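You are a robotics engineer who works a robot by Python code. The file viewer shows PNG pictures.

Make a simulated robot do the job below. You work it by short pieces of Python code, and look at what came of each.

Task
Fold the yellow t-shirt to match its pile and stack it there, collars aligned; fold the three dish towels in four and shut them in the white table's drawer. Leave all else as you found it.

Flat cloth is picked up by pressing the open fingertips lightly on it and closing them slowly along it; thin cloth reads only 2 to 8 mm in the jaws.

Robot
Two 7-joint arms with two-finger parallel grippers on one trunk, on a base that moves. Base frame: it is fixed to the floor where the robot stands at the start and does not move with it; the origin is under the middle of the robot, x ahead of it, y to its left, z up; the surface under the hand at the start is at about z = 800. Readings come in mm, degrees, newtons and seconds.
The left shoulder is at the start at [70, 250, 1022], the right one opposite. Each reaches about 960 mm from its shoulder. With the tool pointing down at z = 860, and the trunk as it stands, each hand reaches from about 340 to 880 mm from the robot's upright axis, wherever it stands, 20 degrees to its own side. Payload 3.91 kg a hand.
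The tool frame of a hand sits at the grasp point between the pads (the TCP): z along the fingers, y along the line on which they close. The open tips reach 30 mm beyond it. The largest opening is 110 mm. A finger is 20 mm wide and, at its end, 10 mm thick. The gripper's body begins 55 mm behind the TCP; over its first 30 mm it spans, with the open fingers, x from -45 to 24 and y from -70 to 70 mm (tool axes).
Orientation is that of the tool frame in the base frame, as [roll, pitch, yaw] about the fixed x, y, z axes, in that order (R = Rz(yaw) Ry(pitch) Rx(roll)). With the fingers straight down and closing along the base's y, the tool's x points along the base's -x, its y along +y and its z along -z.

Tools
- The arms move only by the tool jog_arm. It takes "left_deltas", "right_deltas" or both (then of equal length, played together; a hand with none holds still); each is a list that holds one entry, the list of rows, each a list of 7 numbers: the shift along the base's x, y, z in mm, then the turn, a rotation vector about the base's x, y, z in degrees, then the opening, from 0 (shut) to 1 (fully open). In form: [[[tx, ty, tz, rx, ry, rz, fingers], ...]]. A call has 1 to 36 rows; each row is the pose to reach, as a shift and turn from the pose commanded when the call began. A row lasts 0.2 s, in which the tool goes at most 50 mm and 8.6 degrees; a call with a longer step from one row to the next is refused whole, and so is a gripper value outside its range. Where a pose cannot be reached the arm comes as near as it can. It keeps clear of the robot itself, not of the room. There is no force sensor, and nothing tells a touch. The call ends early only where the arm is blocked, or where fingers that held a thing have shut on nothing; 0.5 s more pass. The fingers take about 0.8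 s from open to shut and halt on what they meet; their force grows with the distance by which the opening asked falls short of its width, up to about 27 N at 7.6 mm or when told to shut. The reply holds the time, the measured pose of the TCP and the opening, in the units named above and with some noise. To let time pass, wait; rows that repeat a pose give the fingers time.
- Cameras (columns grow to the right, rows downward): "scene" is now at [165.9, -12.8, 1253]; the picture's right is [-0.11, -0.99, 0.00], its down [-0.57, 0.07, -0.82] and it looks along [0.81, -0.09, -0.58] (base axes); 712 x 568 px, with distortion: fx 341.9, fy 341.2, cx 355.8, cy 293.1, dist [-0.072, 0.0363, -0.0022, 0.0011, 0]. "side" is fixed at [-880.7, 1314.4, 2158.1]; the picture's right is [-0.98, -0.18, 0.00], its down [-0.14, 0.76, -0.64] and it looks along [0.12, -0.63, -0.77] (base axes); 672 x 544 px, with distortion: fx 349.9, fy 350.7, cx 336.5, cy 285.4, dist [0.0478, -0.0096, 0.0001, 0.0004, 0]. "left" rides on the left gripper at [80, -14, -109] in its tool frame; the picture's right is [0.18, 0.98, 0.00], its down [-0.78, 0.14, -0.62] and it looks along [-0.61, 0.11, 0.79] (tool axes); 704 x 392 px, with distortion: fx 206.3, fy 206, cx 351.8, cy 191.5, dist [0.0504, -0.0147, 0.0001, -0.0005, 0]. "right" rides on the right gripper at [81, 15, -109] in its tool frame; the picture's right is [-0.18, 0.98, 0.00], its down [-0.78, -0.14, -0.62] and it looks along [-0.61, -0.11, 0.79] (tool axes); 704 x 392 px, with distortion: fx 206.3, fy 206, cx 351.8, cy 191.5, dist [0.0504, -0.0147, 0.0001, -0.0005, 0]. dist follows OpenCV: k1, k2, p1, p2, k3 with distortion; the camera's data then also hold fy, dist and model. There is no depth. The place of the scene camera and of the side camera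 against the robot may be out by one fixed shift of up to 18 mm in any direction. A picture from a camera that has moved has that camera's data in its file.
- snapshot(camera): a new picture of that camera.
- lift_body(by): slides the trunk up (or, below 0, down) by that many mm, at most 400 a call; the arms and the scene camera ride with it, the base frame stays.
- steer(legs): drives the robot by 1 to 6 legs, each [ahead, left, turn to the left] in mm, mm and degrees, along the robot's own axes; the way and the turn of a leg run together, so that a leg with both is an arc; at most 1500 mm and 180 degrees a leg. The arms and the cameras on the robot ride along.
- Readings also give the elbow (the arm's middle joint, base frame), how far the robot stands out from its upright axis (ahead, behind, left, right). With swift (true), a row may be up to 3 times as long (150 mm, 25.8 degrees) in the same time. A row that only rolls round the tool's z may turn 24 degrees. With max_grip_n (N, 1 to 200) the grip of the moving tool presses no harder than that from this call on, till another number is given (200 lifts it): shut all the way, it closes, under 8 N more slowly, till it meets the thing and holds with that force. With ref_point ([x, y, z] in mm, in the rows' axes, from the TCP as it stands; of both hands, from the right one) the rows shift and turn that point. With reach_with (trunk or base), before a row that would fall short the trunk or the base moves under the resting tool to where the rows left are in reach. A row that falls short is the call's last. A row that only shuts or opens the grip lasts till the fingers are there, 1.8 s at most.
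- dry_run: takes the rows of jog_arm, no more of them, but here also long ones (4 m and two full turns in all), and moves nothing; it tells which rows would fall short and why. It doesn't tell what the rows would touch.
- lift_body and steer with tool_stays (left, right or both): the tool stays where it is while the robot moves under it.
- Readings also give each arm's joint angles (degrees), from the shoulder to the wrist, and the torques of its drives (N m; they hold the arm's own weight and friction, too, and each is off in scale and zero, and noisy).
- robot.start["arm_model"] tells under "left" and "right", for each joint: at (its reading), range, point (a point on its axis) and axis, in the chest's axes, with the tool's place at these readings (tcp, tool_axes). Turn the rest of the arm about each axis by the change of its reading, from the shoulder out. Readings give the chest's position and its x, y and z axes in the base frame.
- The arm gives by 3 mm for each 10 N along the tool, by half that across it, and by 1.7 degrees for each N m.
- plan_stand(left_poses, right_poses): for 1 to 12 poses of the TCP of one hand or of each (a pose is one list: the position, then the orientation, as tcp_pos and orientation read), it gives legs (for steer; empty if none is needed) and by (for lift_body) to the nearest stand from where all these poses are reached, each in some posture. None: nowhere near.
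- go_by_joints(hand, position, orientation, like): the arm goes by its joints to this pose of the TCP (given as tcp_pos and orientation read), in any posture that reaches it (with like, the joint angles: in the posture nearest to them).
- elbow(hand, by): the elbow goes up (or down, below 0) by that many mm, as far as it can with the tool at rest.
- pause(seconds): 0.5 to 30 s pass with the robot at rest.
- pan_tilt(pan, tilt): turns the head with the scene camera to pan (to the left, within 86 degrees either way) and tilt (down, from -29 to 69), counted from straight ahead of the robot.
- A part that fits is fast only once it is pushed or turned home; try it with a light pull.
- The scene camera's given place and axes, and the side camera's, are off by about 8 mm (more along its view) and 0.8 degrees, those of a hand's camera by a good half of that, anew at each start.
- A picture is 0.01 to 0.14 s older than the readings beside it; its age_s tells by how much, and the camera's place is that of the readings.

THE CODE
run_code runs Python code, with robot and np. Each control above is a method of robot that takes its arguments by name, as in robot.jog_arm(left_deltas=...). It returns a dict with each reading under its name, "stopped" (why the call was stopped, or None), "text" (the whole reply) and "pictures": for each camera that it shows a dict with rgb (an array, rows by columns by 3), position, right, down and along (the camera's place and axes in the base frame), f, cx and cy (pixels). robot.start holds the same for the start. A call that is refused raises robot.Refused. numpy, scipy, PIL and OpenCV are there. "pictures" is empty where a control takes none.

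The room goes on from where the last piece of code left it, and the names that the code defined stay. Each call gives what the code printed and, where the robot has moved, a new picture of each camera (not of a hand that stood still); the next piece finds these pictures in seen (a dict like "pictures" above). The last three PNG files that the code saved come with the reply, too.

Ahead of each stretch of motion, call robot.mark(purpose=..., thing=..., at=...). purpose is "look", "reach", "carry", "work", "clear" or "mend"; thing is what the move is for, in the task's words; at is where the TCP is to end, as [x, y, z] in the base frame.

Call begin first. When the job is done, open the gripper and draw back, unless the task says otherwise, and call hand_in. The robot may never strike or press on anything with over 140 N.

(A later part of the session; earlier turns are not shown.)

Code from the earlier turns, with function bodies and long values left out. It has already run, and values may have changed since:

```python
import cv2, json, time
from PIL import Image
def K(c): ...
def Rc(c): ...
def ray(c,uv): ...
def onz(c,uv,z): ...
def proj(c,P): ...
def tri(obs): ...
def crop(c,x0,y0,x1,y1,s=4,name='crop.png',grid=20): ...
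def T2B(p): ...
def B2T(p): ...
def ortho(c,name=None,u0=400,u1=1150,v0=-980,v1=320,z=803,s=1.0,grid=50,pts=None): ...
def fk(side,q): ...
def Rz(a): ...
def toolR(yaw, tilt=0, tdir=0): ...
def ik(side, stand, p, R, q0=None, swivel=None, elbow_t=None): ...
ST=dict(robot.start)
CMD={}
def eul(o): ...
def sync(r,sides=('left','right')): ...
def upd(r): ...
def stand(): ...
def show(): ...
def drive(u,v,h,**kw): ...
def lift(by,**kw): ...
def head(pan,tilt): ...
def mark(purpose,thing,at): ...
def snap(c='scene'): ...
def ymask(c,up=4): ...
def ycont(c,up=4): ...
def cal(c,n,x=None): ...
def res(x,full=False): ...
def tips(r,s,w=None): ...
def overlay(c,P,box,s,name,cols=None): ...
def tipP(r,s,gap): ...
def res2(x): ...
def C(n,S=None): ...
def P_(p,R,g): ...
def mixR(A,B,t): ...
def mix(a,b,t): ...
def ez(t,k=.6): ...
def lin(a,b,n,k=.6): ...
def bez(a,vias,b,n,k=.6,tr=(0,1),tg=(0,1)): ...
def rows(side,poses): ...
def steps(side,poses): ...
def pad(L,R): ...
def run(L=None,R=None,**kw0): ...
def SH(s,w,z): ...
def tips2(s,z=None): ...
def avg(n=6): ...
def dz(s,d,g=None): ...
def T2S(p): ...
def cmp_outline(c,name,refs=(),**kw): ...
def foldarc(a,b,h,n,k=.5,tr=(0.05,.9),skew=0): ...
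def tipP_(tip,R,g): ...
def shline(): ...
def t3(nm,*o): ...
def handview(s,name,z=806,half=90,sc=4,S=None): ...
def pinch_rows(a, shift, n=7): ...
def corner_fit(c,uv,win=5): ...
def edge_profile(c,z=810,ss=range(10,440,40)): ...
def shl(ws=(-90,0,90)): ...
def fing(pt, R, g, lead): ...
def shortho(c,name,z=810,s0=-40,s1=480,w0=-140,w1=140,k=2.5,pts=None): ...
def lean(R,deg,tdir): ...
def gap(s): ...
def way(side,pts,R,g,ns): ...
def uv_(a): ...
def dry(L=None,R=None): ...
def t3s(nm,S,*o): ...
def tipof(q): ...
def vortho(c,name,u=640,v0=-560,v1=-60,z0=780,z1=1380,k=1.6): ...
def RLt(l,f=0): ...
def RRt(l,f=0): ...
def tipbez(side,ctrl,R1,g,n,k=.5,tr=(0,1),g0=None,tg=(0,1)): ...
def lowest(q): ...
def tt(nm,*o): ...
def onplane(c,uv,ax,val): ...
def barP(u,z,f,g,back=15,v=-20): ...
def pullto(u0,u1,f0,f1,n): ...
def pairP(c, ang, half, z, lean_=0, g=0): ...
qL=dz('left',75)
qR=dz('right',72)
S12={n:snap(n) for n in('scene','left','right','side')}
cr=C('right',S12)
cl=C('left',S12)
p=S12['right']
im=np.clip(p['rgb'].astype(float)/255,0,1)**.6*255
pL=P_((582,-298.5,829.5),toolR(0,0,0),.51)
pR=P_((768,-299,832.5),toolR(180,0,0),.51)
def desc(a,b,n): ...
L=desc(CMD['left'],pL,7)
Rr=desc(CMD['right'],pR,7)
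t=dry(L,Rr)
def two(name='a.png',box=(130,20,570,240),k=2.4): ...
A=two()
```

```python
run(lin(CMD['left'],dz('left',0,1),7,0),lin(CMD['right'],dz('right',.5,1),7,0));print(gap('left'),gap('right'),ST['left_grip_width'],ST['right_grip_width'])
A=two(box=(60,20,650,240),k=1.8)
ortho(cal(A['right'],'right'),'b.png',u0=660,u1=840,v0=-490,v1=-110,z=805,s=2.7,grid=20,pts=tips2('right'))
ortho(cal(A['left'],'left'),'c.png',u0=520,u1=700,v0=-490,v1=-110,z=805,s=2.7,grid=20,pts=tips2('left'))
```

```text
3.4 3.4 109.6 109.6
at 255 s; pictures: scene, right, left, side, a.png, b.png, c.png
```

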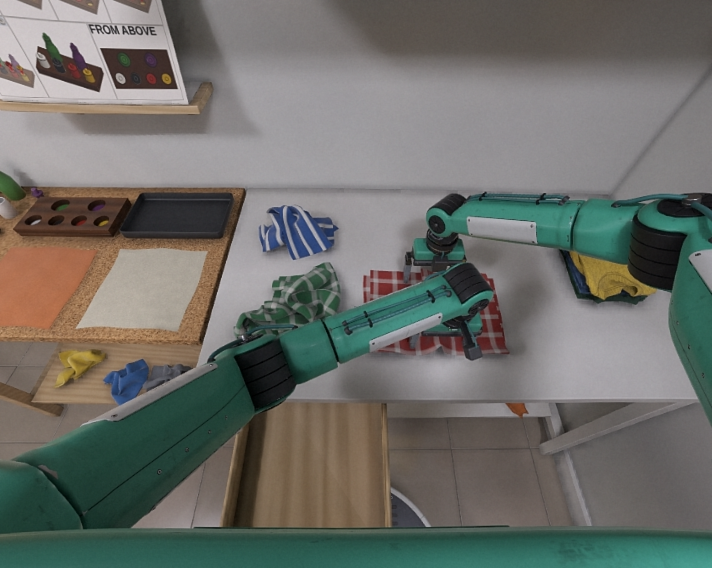

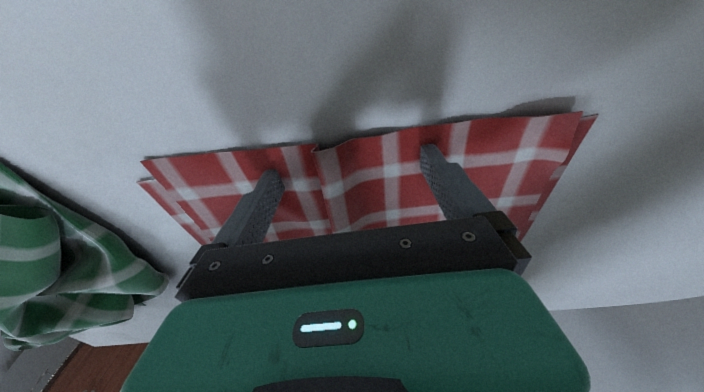

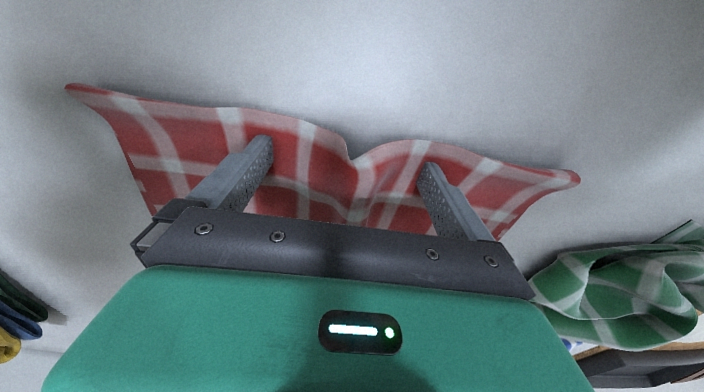

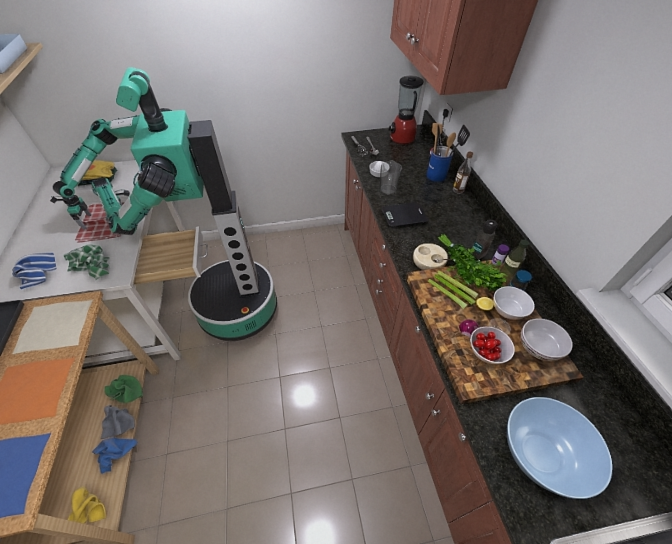

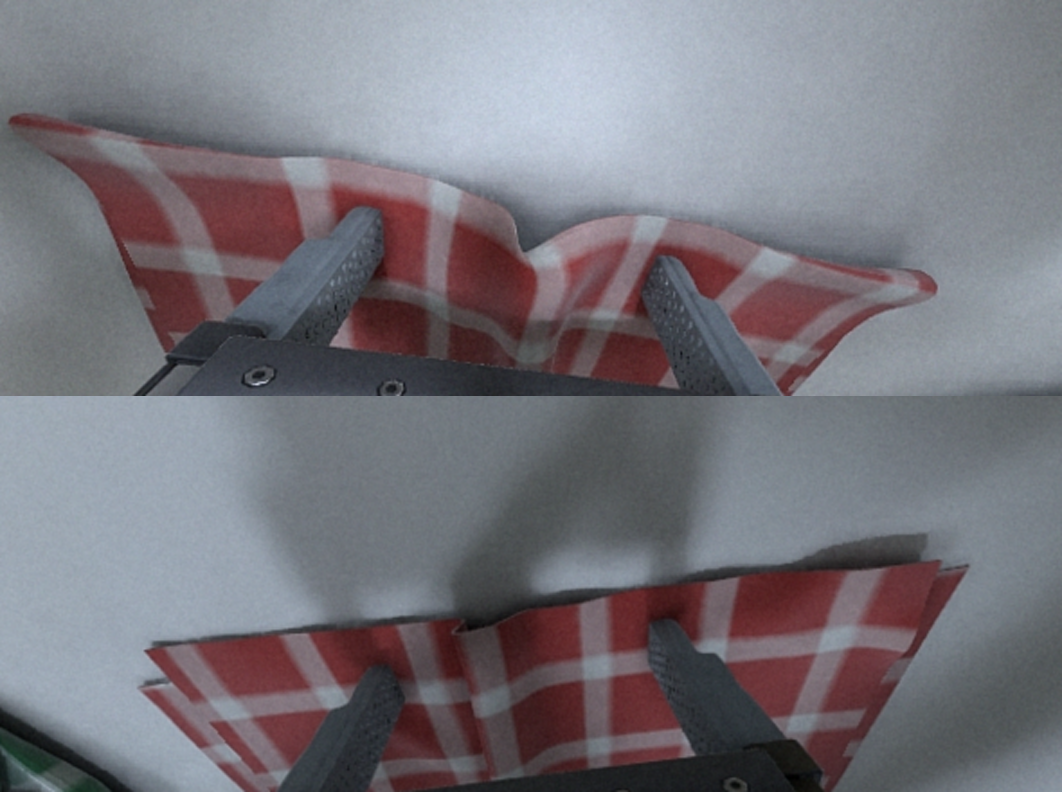

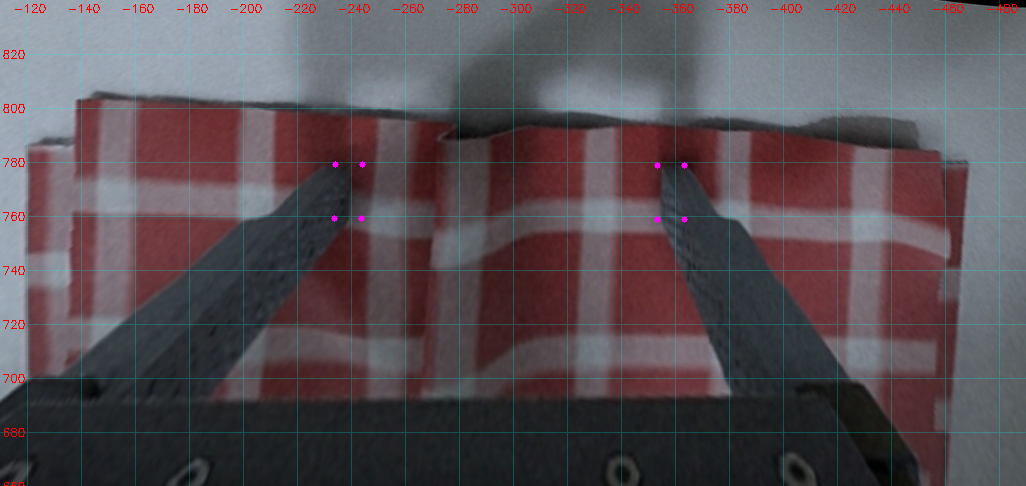

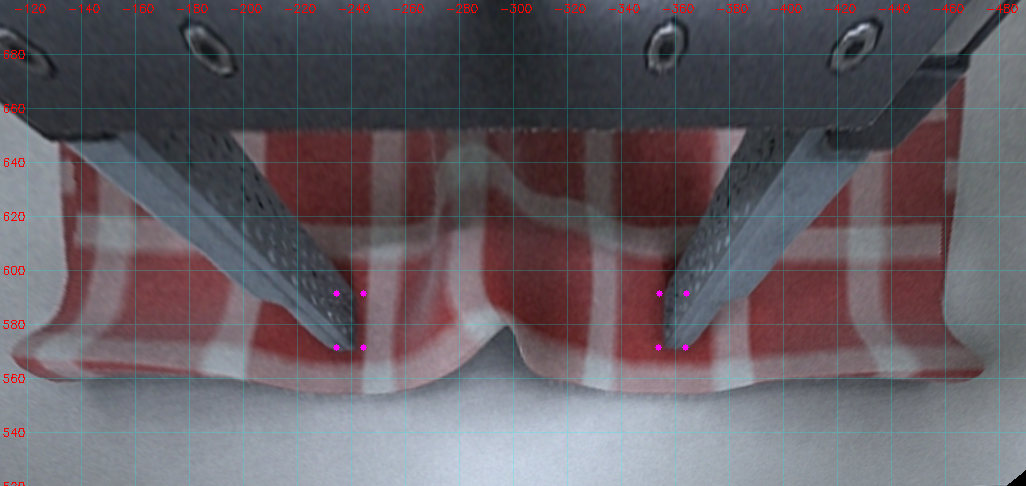

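```python
pL=P_((582,-297,829.5),toolR(0,0,0),.62);pR=P_((766,-296.5,832.5),toolR(180,0,0),.62)
def hop(a,b,h):
    u1=P_(a['p']+[0,0,h],a['R'],a['g']);u2=P_(b['p']+[0,0,h],b['R'],b['g'])
    return [u1,mix(u1,u2,.5),P_(u2['p']+[0,0,1],b['R'],b['g']),mix(u2,b,.3),mix(u2,b,.75),b]
L=hop(CMD['left'],pL,16);Rr=hop(CMD['right'],pR,16)
mark('mend','red dish towel: pinch both layers deeper',pL['p'])
run(L,Rr);print(gap('left'),gap('right'),ST['left_grip_width'],ST['right_grip_width'])
def closeto(a,g,n,dzs=0):
    return [P_(a['p']+[0,0,dzs*(i+1)/n],a['R'],a['g']+(g-a['g'])*(i+1)/n) for i in range(n)]
run(closeto(pL,.2,6,-.5),closeto(pR,.2,6,-.5));print(gap('left'),gap('right'),ST['left_grip_width'],ST['right_grip_width'],ST['time_s'])
A=two(box=(230,80,470,225),k=4)
```

```text
3.3 4.0 67.9 68.6
4.0 4.4 19.9 21.4 258.7
at 259 s; pictures: scene, right, left, side, a.png
```

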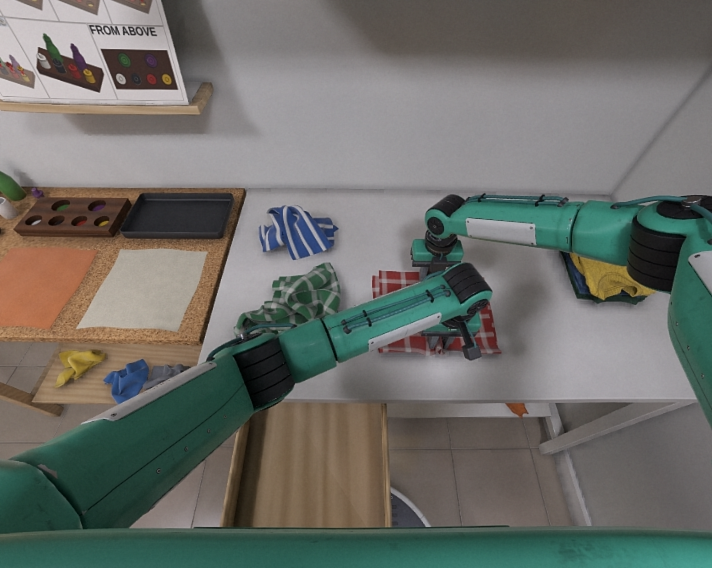

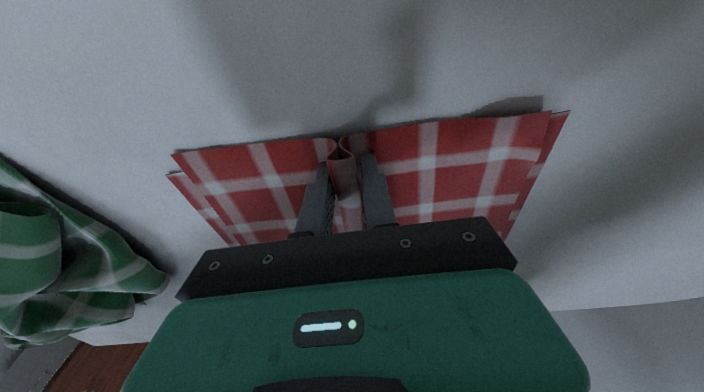

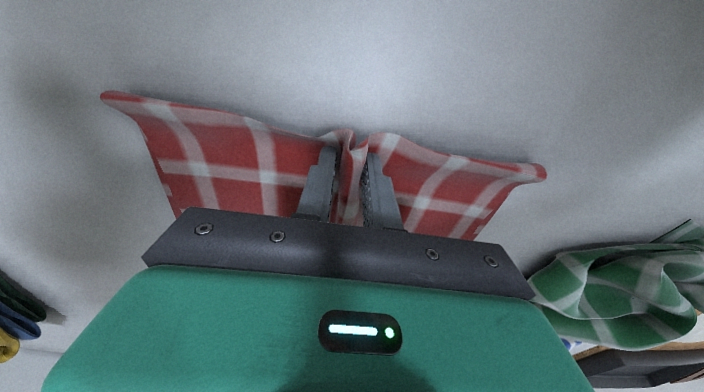

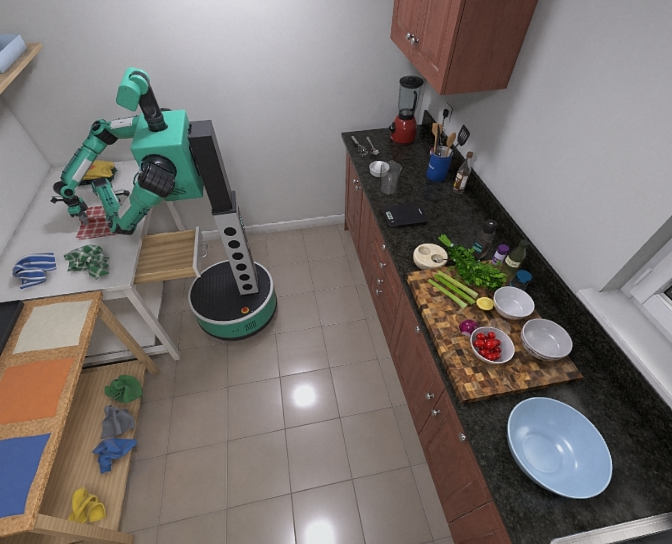

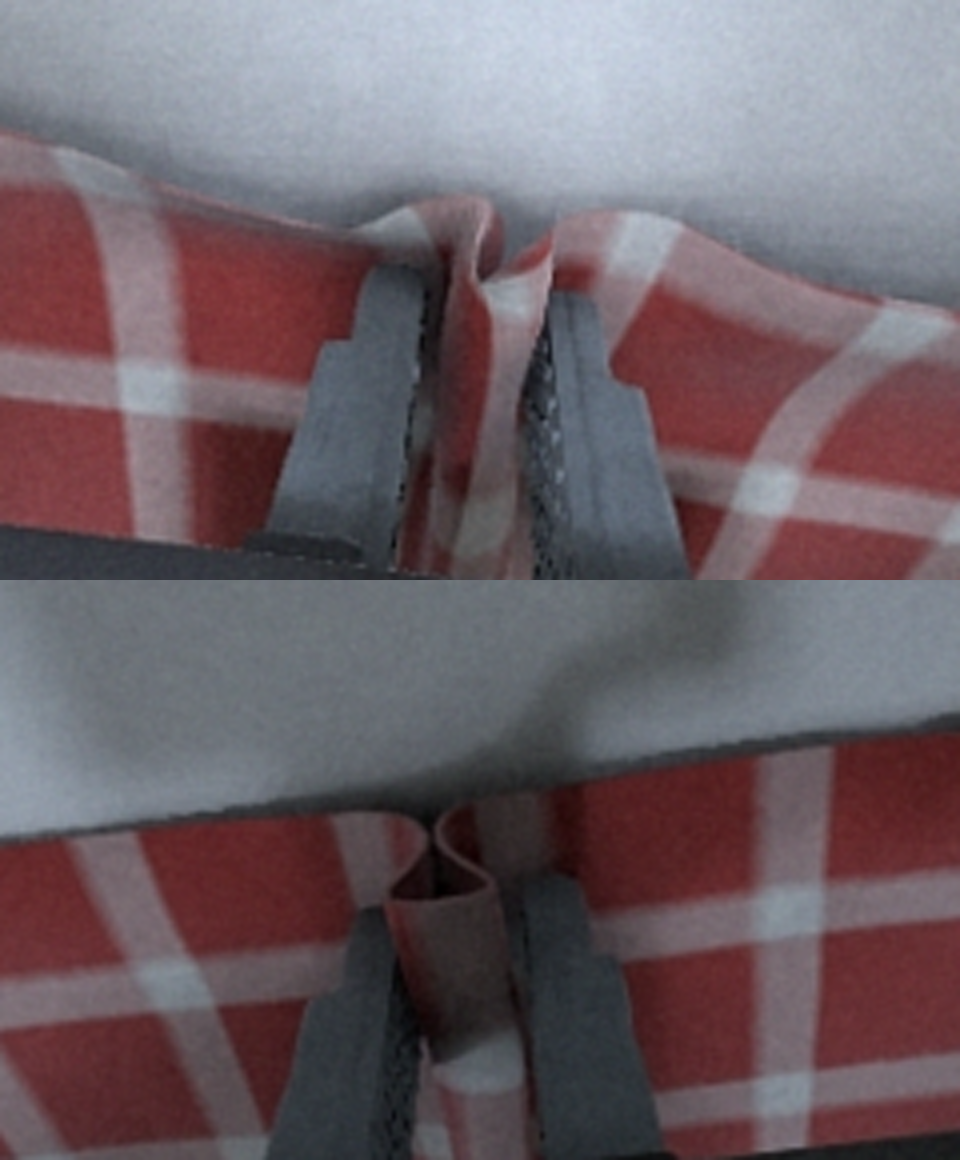

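```python
run(closeto(CMD['left'],0,3,.6),closeto(CMD['right'],0,3,.6));print(gap('left'),gap('right'),ST['left_grip_width'],ST['right_grip_width'],ST['time_s'])
A0=two('b.png',box=(230,80,470,225),k=4)
qL=dz('left',52);qR=dz('right',49)
mark('work','red dish towel: second fold, lifted by its middle line',qL['p'])
run(lin(CMD['left'],qL,5,.6),lin(CMD['right'],qR,5,.6));print(ST['left_grip_width'],ST['right_grip_width'])
A=two()
```

```text
3.5 3.9 7.4 13.3 264.7
3.5 13.3
at 266 s; pictures: scene, right, left, side, b.png, a.png
```

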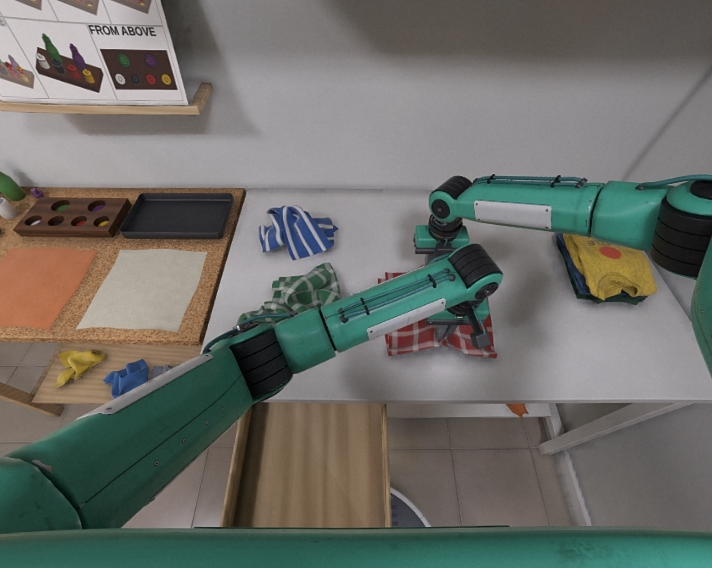

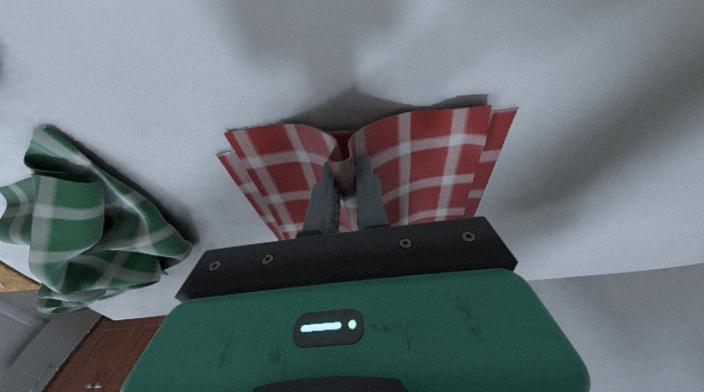

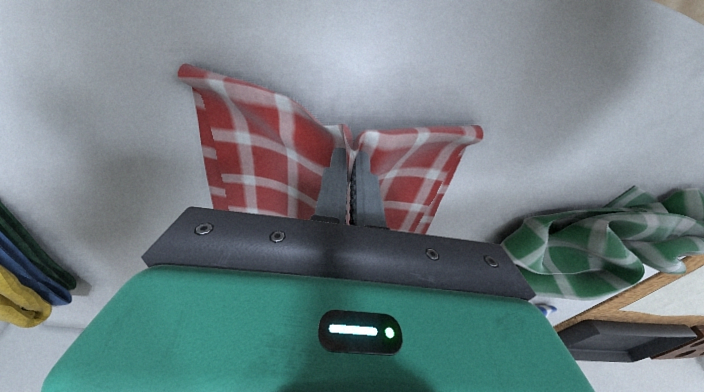

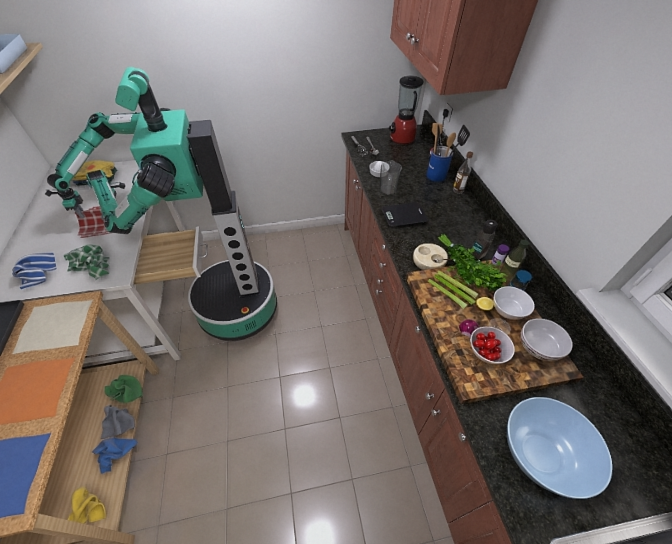

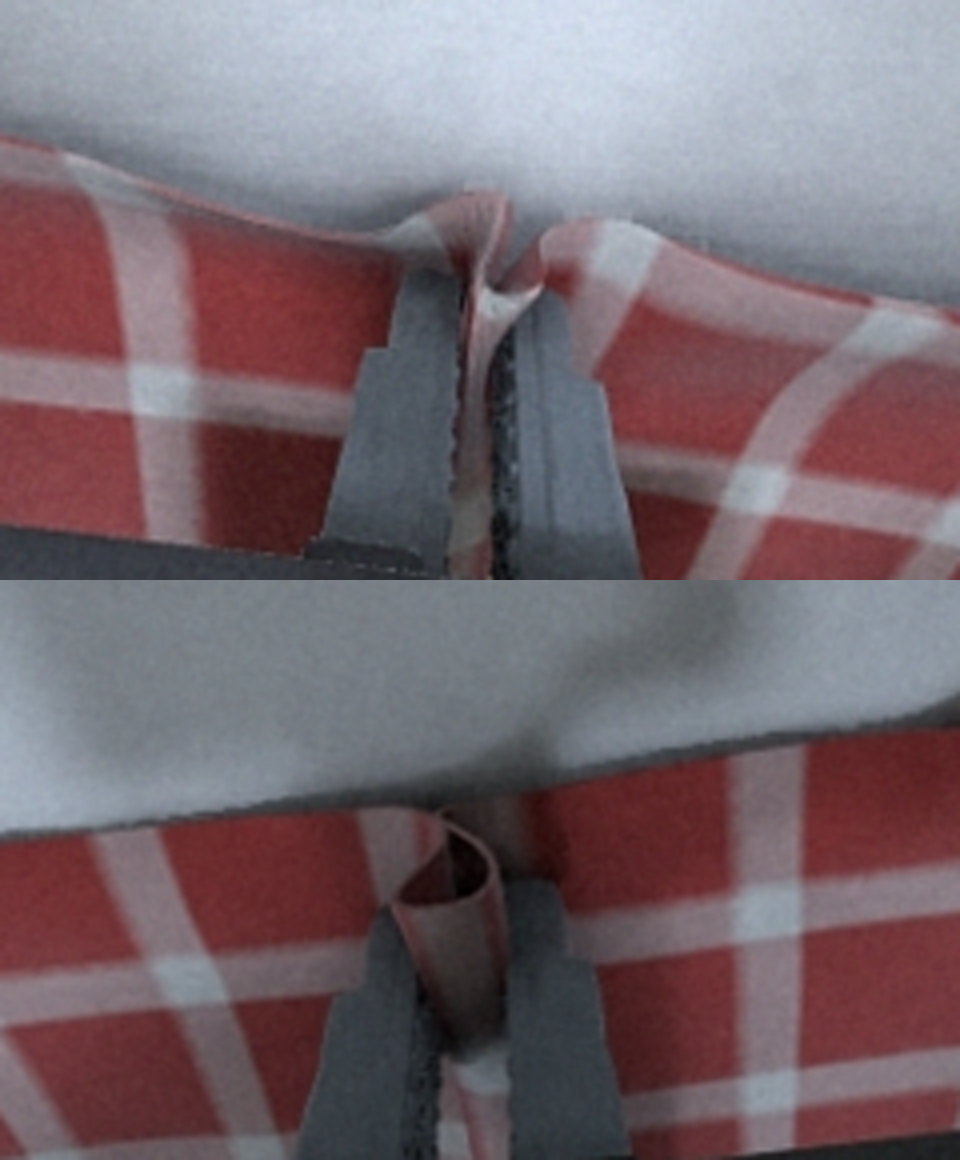

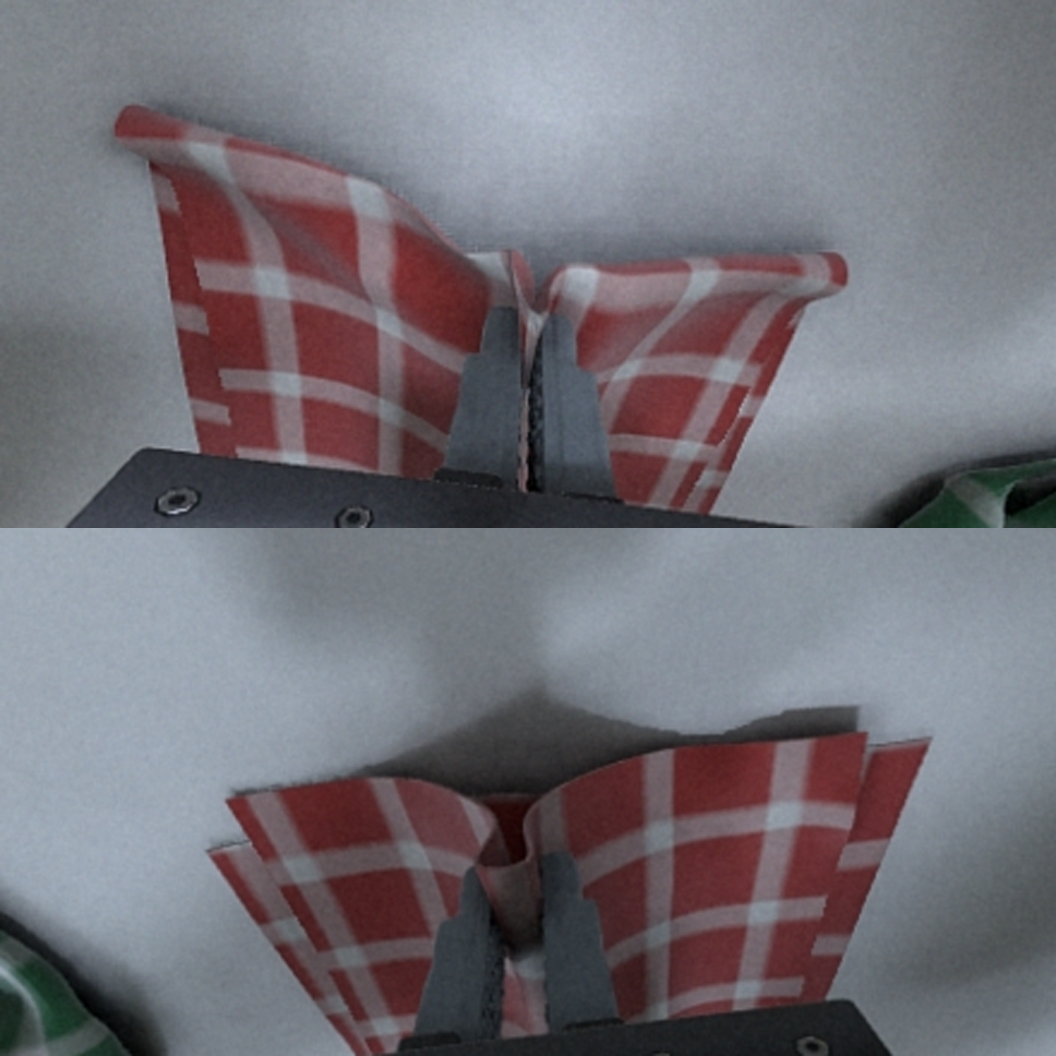

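```python
S13={n:snap(n) for n in('left','right')}
ortho(cal(S13['right'],'right'),'a.png',u0=660,u1=840,v0=-490,v1=-110,z=805,s=2.7,grid=20)
def pairT(c,ang,half,z,g):
    d=uv_(ang);c=np.array([c[0],c[1],z],float)
    return P_(c-d*half,toolR(ang,0,0),g),P_(c+d*half,toolR(ang+180,0,0),g)
n=26;L=[];Rr=[]
aL,aR=CMD['left'],CMD['right']
L+=[dz('left',2,.2),dz('left',14,.3)];Rr+=[dz('right',2,.25),dz('right',14,.3)]
for i in range(n):
    t=ez((i+1)/n,.15)
    c=np.array([674,-297])+(np.array([668,-188])-np.array([674,-297]))*t
    l,r=pairT(c,-180*t,92+25*np.sin(np.pi*t)+3*t,897+18*np.sin(np.pi*t)-15*t,.33)
    L.append(l);Rr.append(r)
t=dry(L,Rr);print(t)
if 'every row' in t:
    mark('mend','red dish towel: take both layers at its side edge',L[-1]['p'])
    run(L,Rr);show()
    handview('left','b.png',half=80,sc=5);handview('right','c.png',half=80,sc=5)
```

```text
left rows 28 maxstep [17.6  7.4]
right rows 28 maxstep [18.   7.4]
every row is in reach
every row is in reach
t 272.1 stopped None stand [  82.9 -101.1    0.3 1295.1] out [780.0, 290.0, 310.0, 500.0]
  left tcp [ 763.  -188.7  881.3] cmd [ 763. -188.  882.] w 36.7 elb [ 523.   90. 1146.] q [  68.   -6.  -85.   46.   68.  -80. -127.] tq [26.2 -4.   9.6  3.2 -0.2 -0.2  0.2]
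  right tcp [ 573.1 -188.4  882.2] cmd [ 573. -188.  882.] w 36.3 elb [ 504. -529. 1202.] q [  76.   29. -107.  106.   70.  -71.   82.] tq [18.8 -1.5 10.9  4.2  0.1 -0.3 -0.2]
at 272 s; pictures: scene, right, left, side, a.png, b.png, c.png
```

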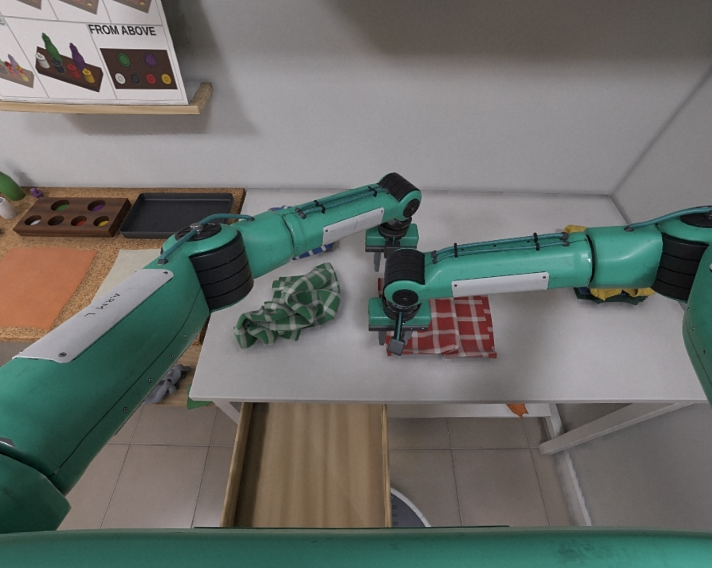

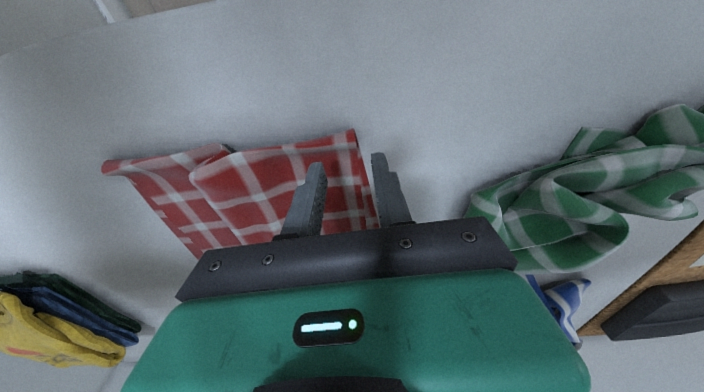

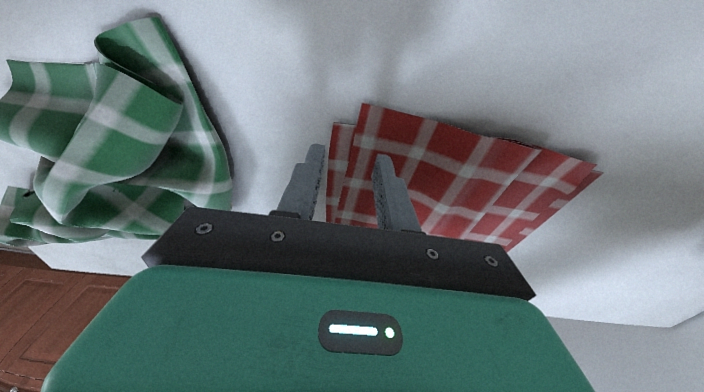

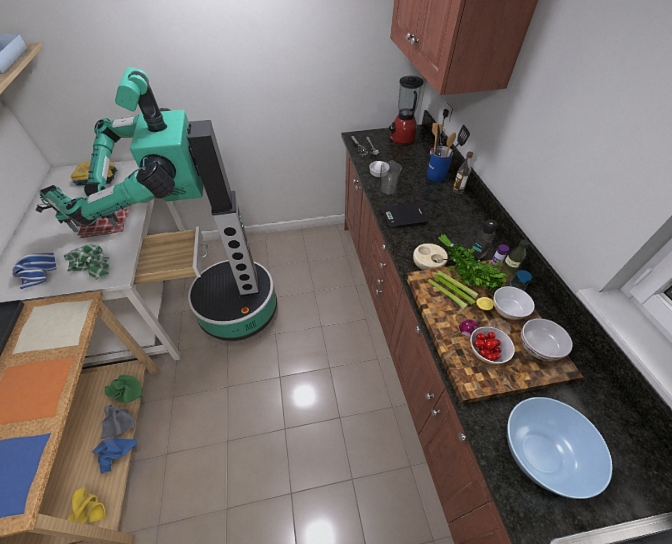

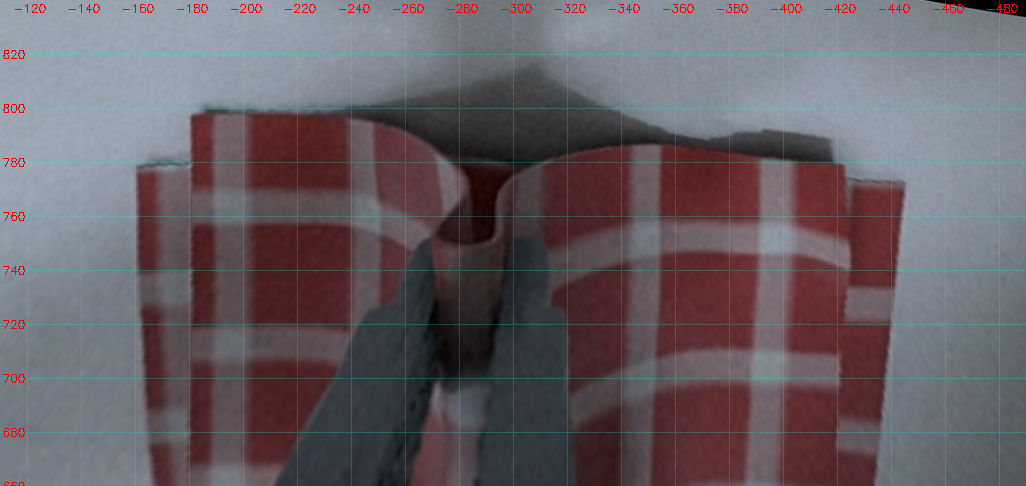

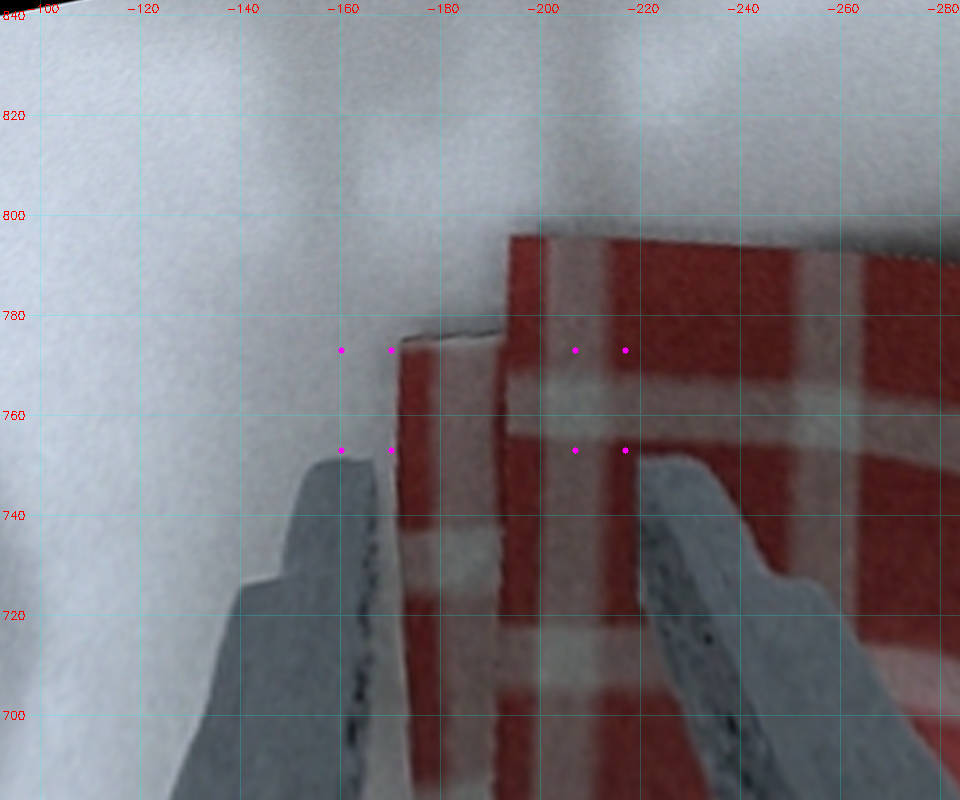

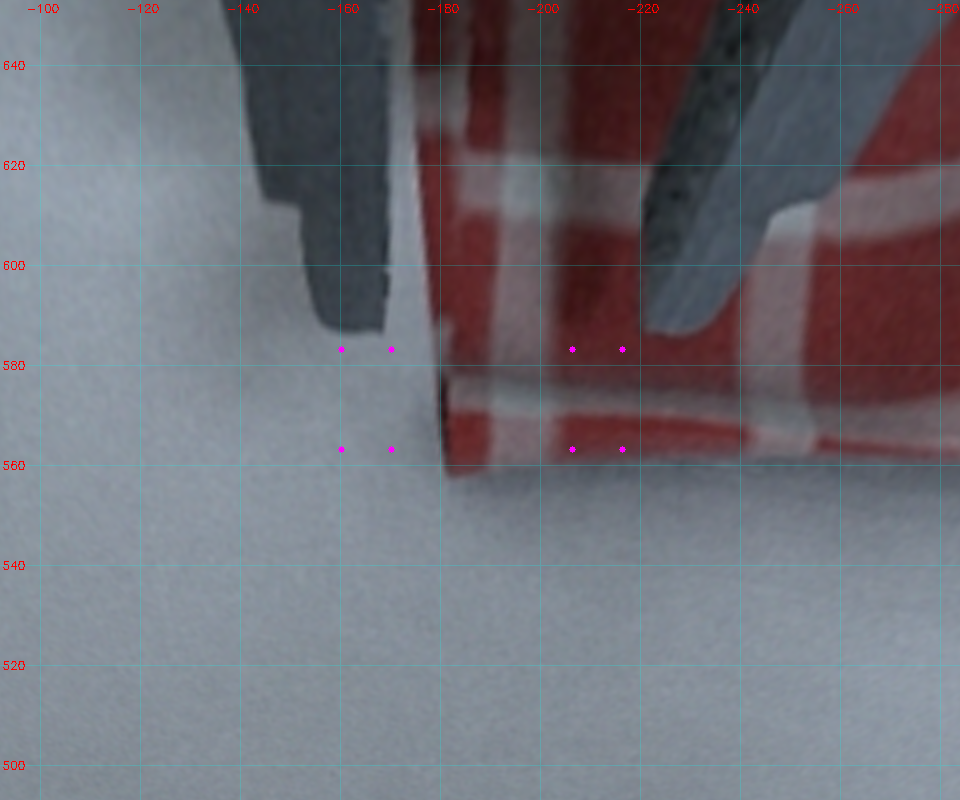

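```python
RLf=toolR(180,0,0);RRn=toolR(0,0,0)
pL=P_((762,-201,830),RLf,.33);pR=P_((571,-202,832),RRn,.29)
L=bez(CMD['left'],[(762,-201,860)],pL,7,.6)
Rr=bez(CMD['right'],[(600,-202,850),(590,-202,838)],pR,7,.6)
t=dry(L,Rr);print(t)
run(L,Rr);print(gap('left'),gap('right'))
A0=two('b.png',box=(230,80,470,225),k=4)
```

```text
left rows 7 maxstep [9.9 0. ]
right rows 7 maxstep [13.7  0. ]
every row is in reach
every row is in reach
1.9 4.1
at 274 s; pictures: scene, right, left, side, b.png
```

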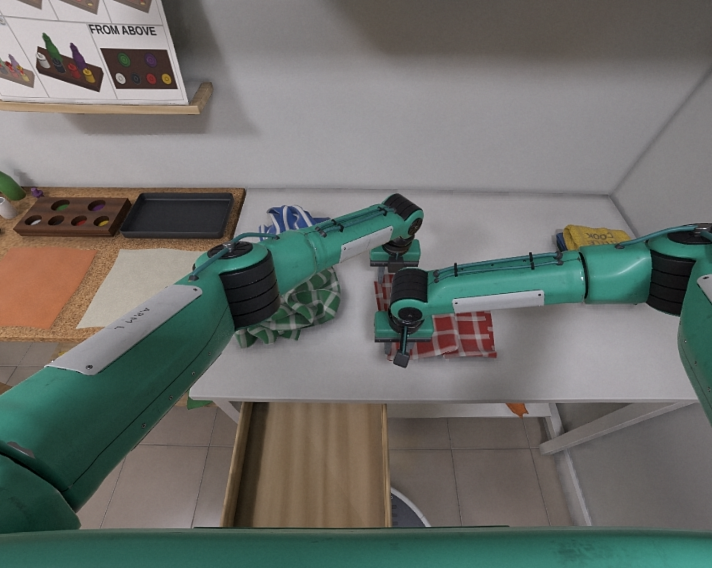

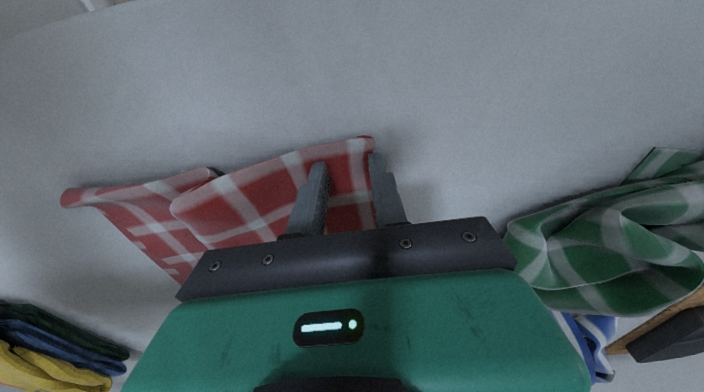

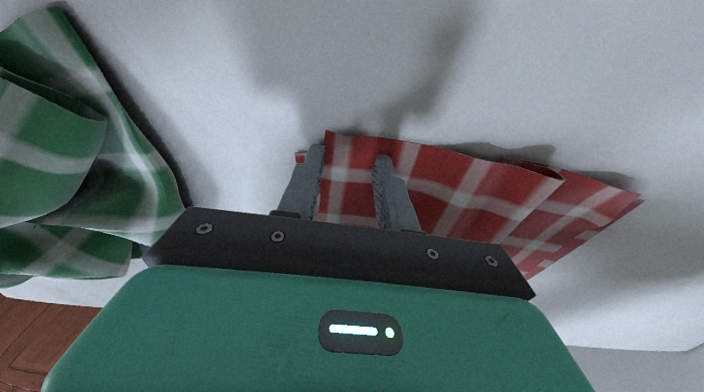

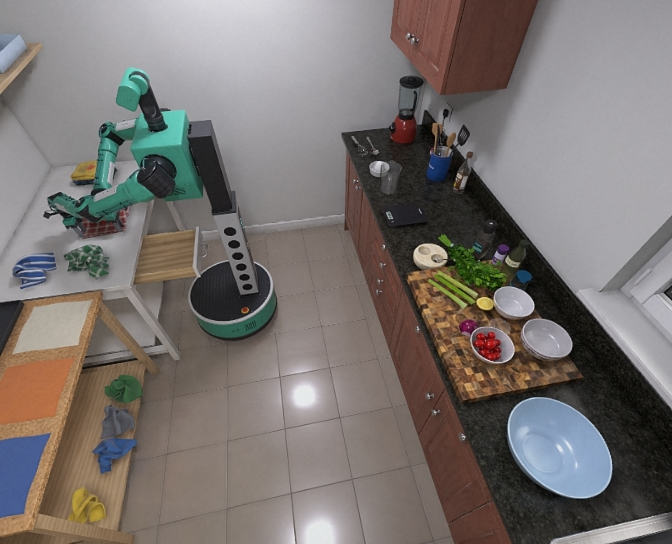

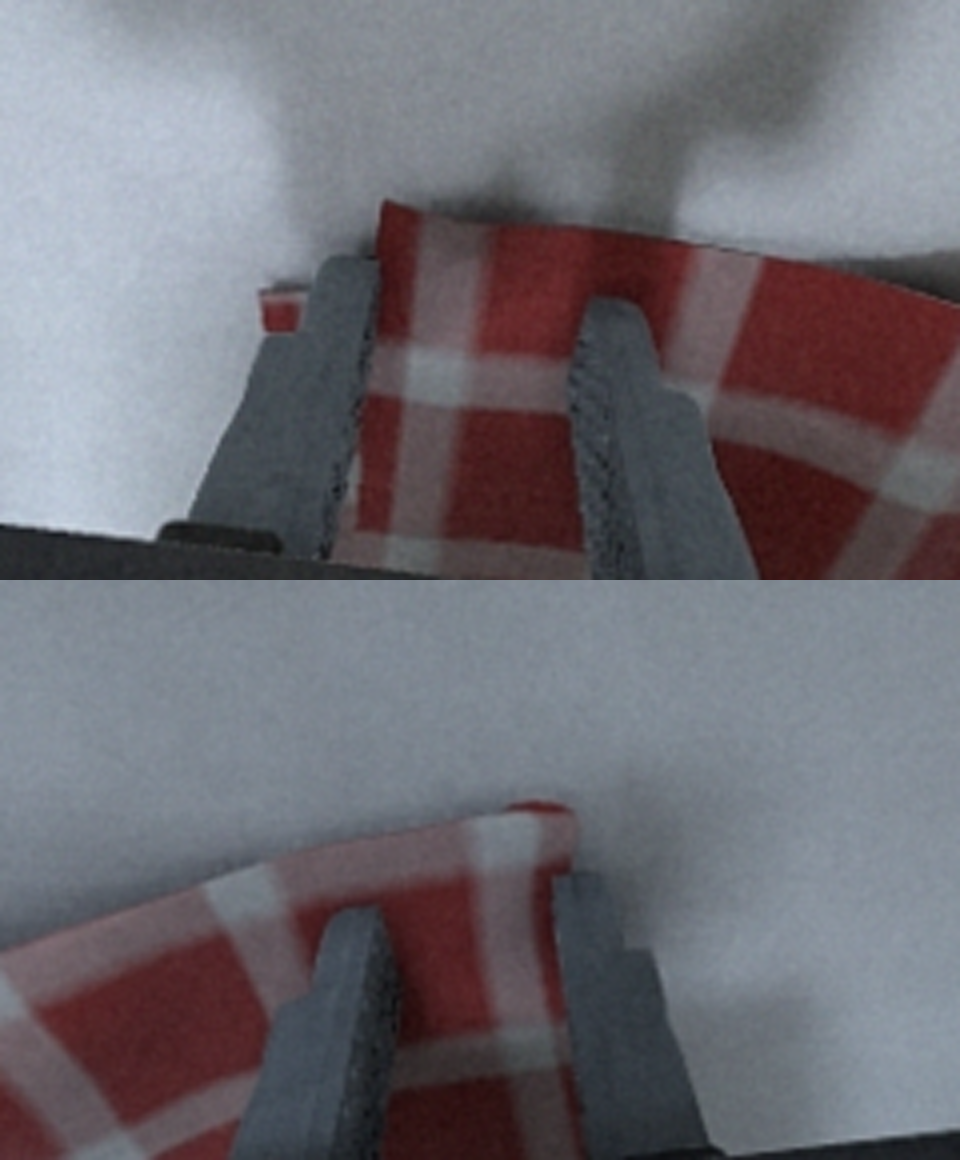

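```python
pL=P_((755,-191.5,828.5),RLf,.33)
a=CMD['left']
L=[dz('left',11),P_((757,-194,842),RLf,.33),P_((755,-191.5,836),RLf,.33),pL]
run(L,None);print(gap('left'),gap('right'))
A0=two('b.png',box=(230,80,470,225),k=4)
def closeS(a,g,n,shift):
    w=(a['g']-g)*110;return lin(a,P_(a['p']+np.array(shift,float)*w/2,a['R'],g),n,0)
mark('work','red dish towel: pinch its side edge',pL['p'])
run(closeS(CMD['left'],.14,5,(0,-1,0)),closeS(CMD['right'],.14,5,(0,-1,0)));print(gap('left'),gap('right'),ST['left_grip_width'],ST['right_grip_width'])
A1=two('c.png',box=(270,100,430,200),k=6)
```

```text
3.5 4.1
3.4 4.2 15.2 15.6
at 277 s; pictures: scene, right, left, side, b.png, c.png
```

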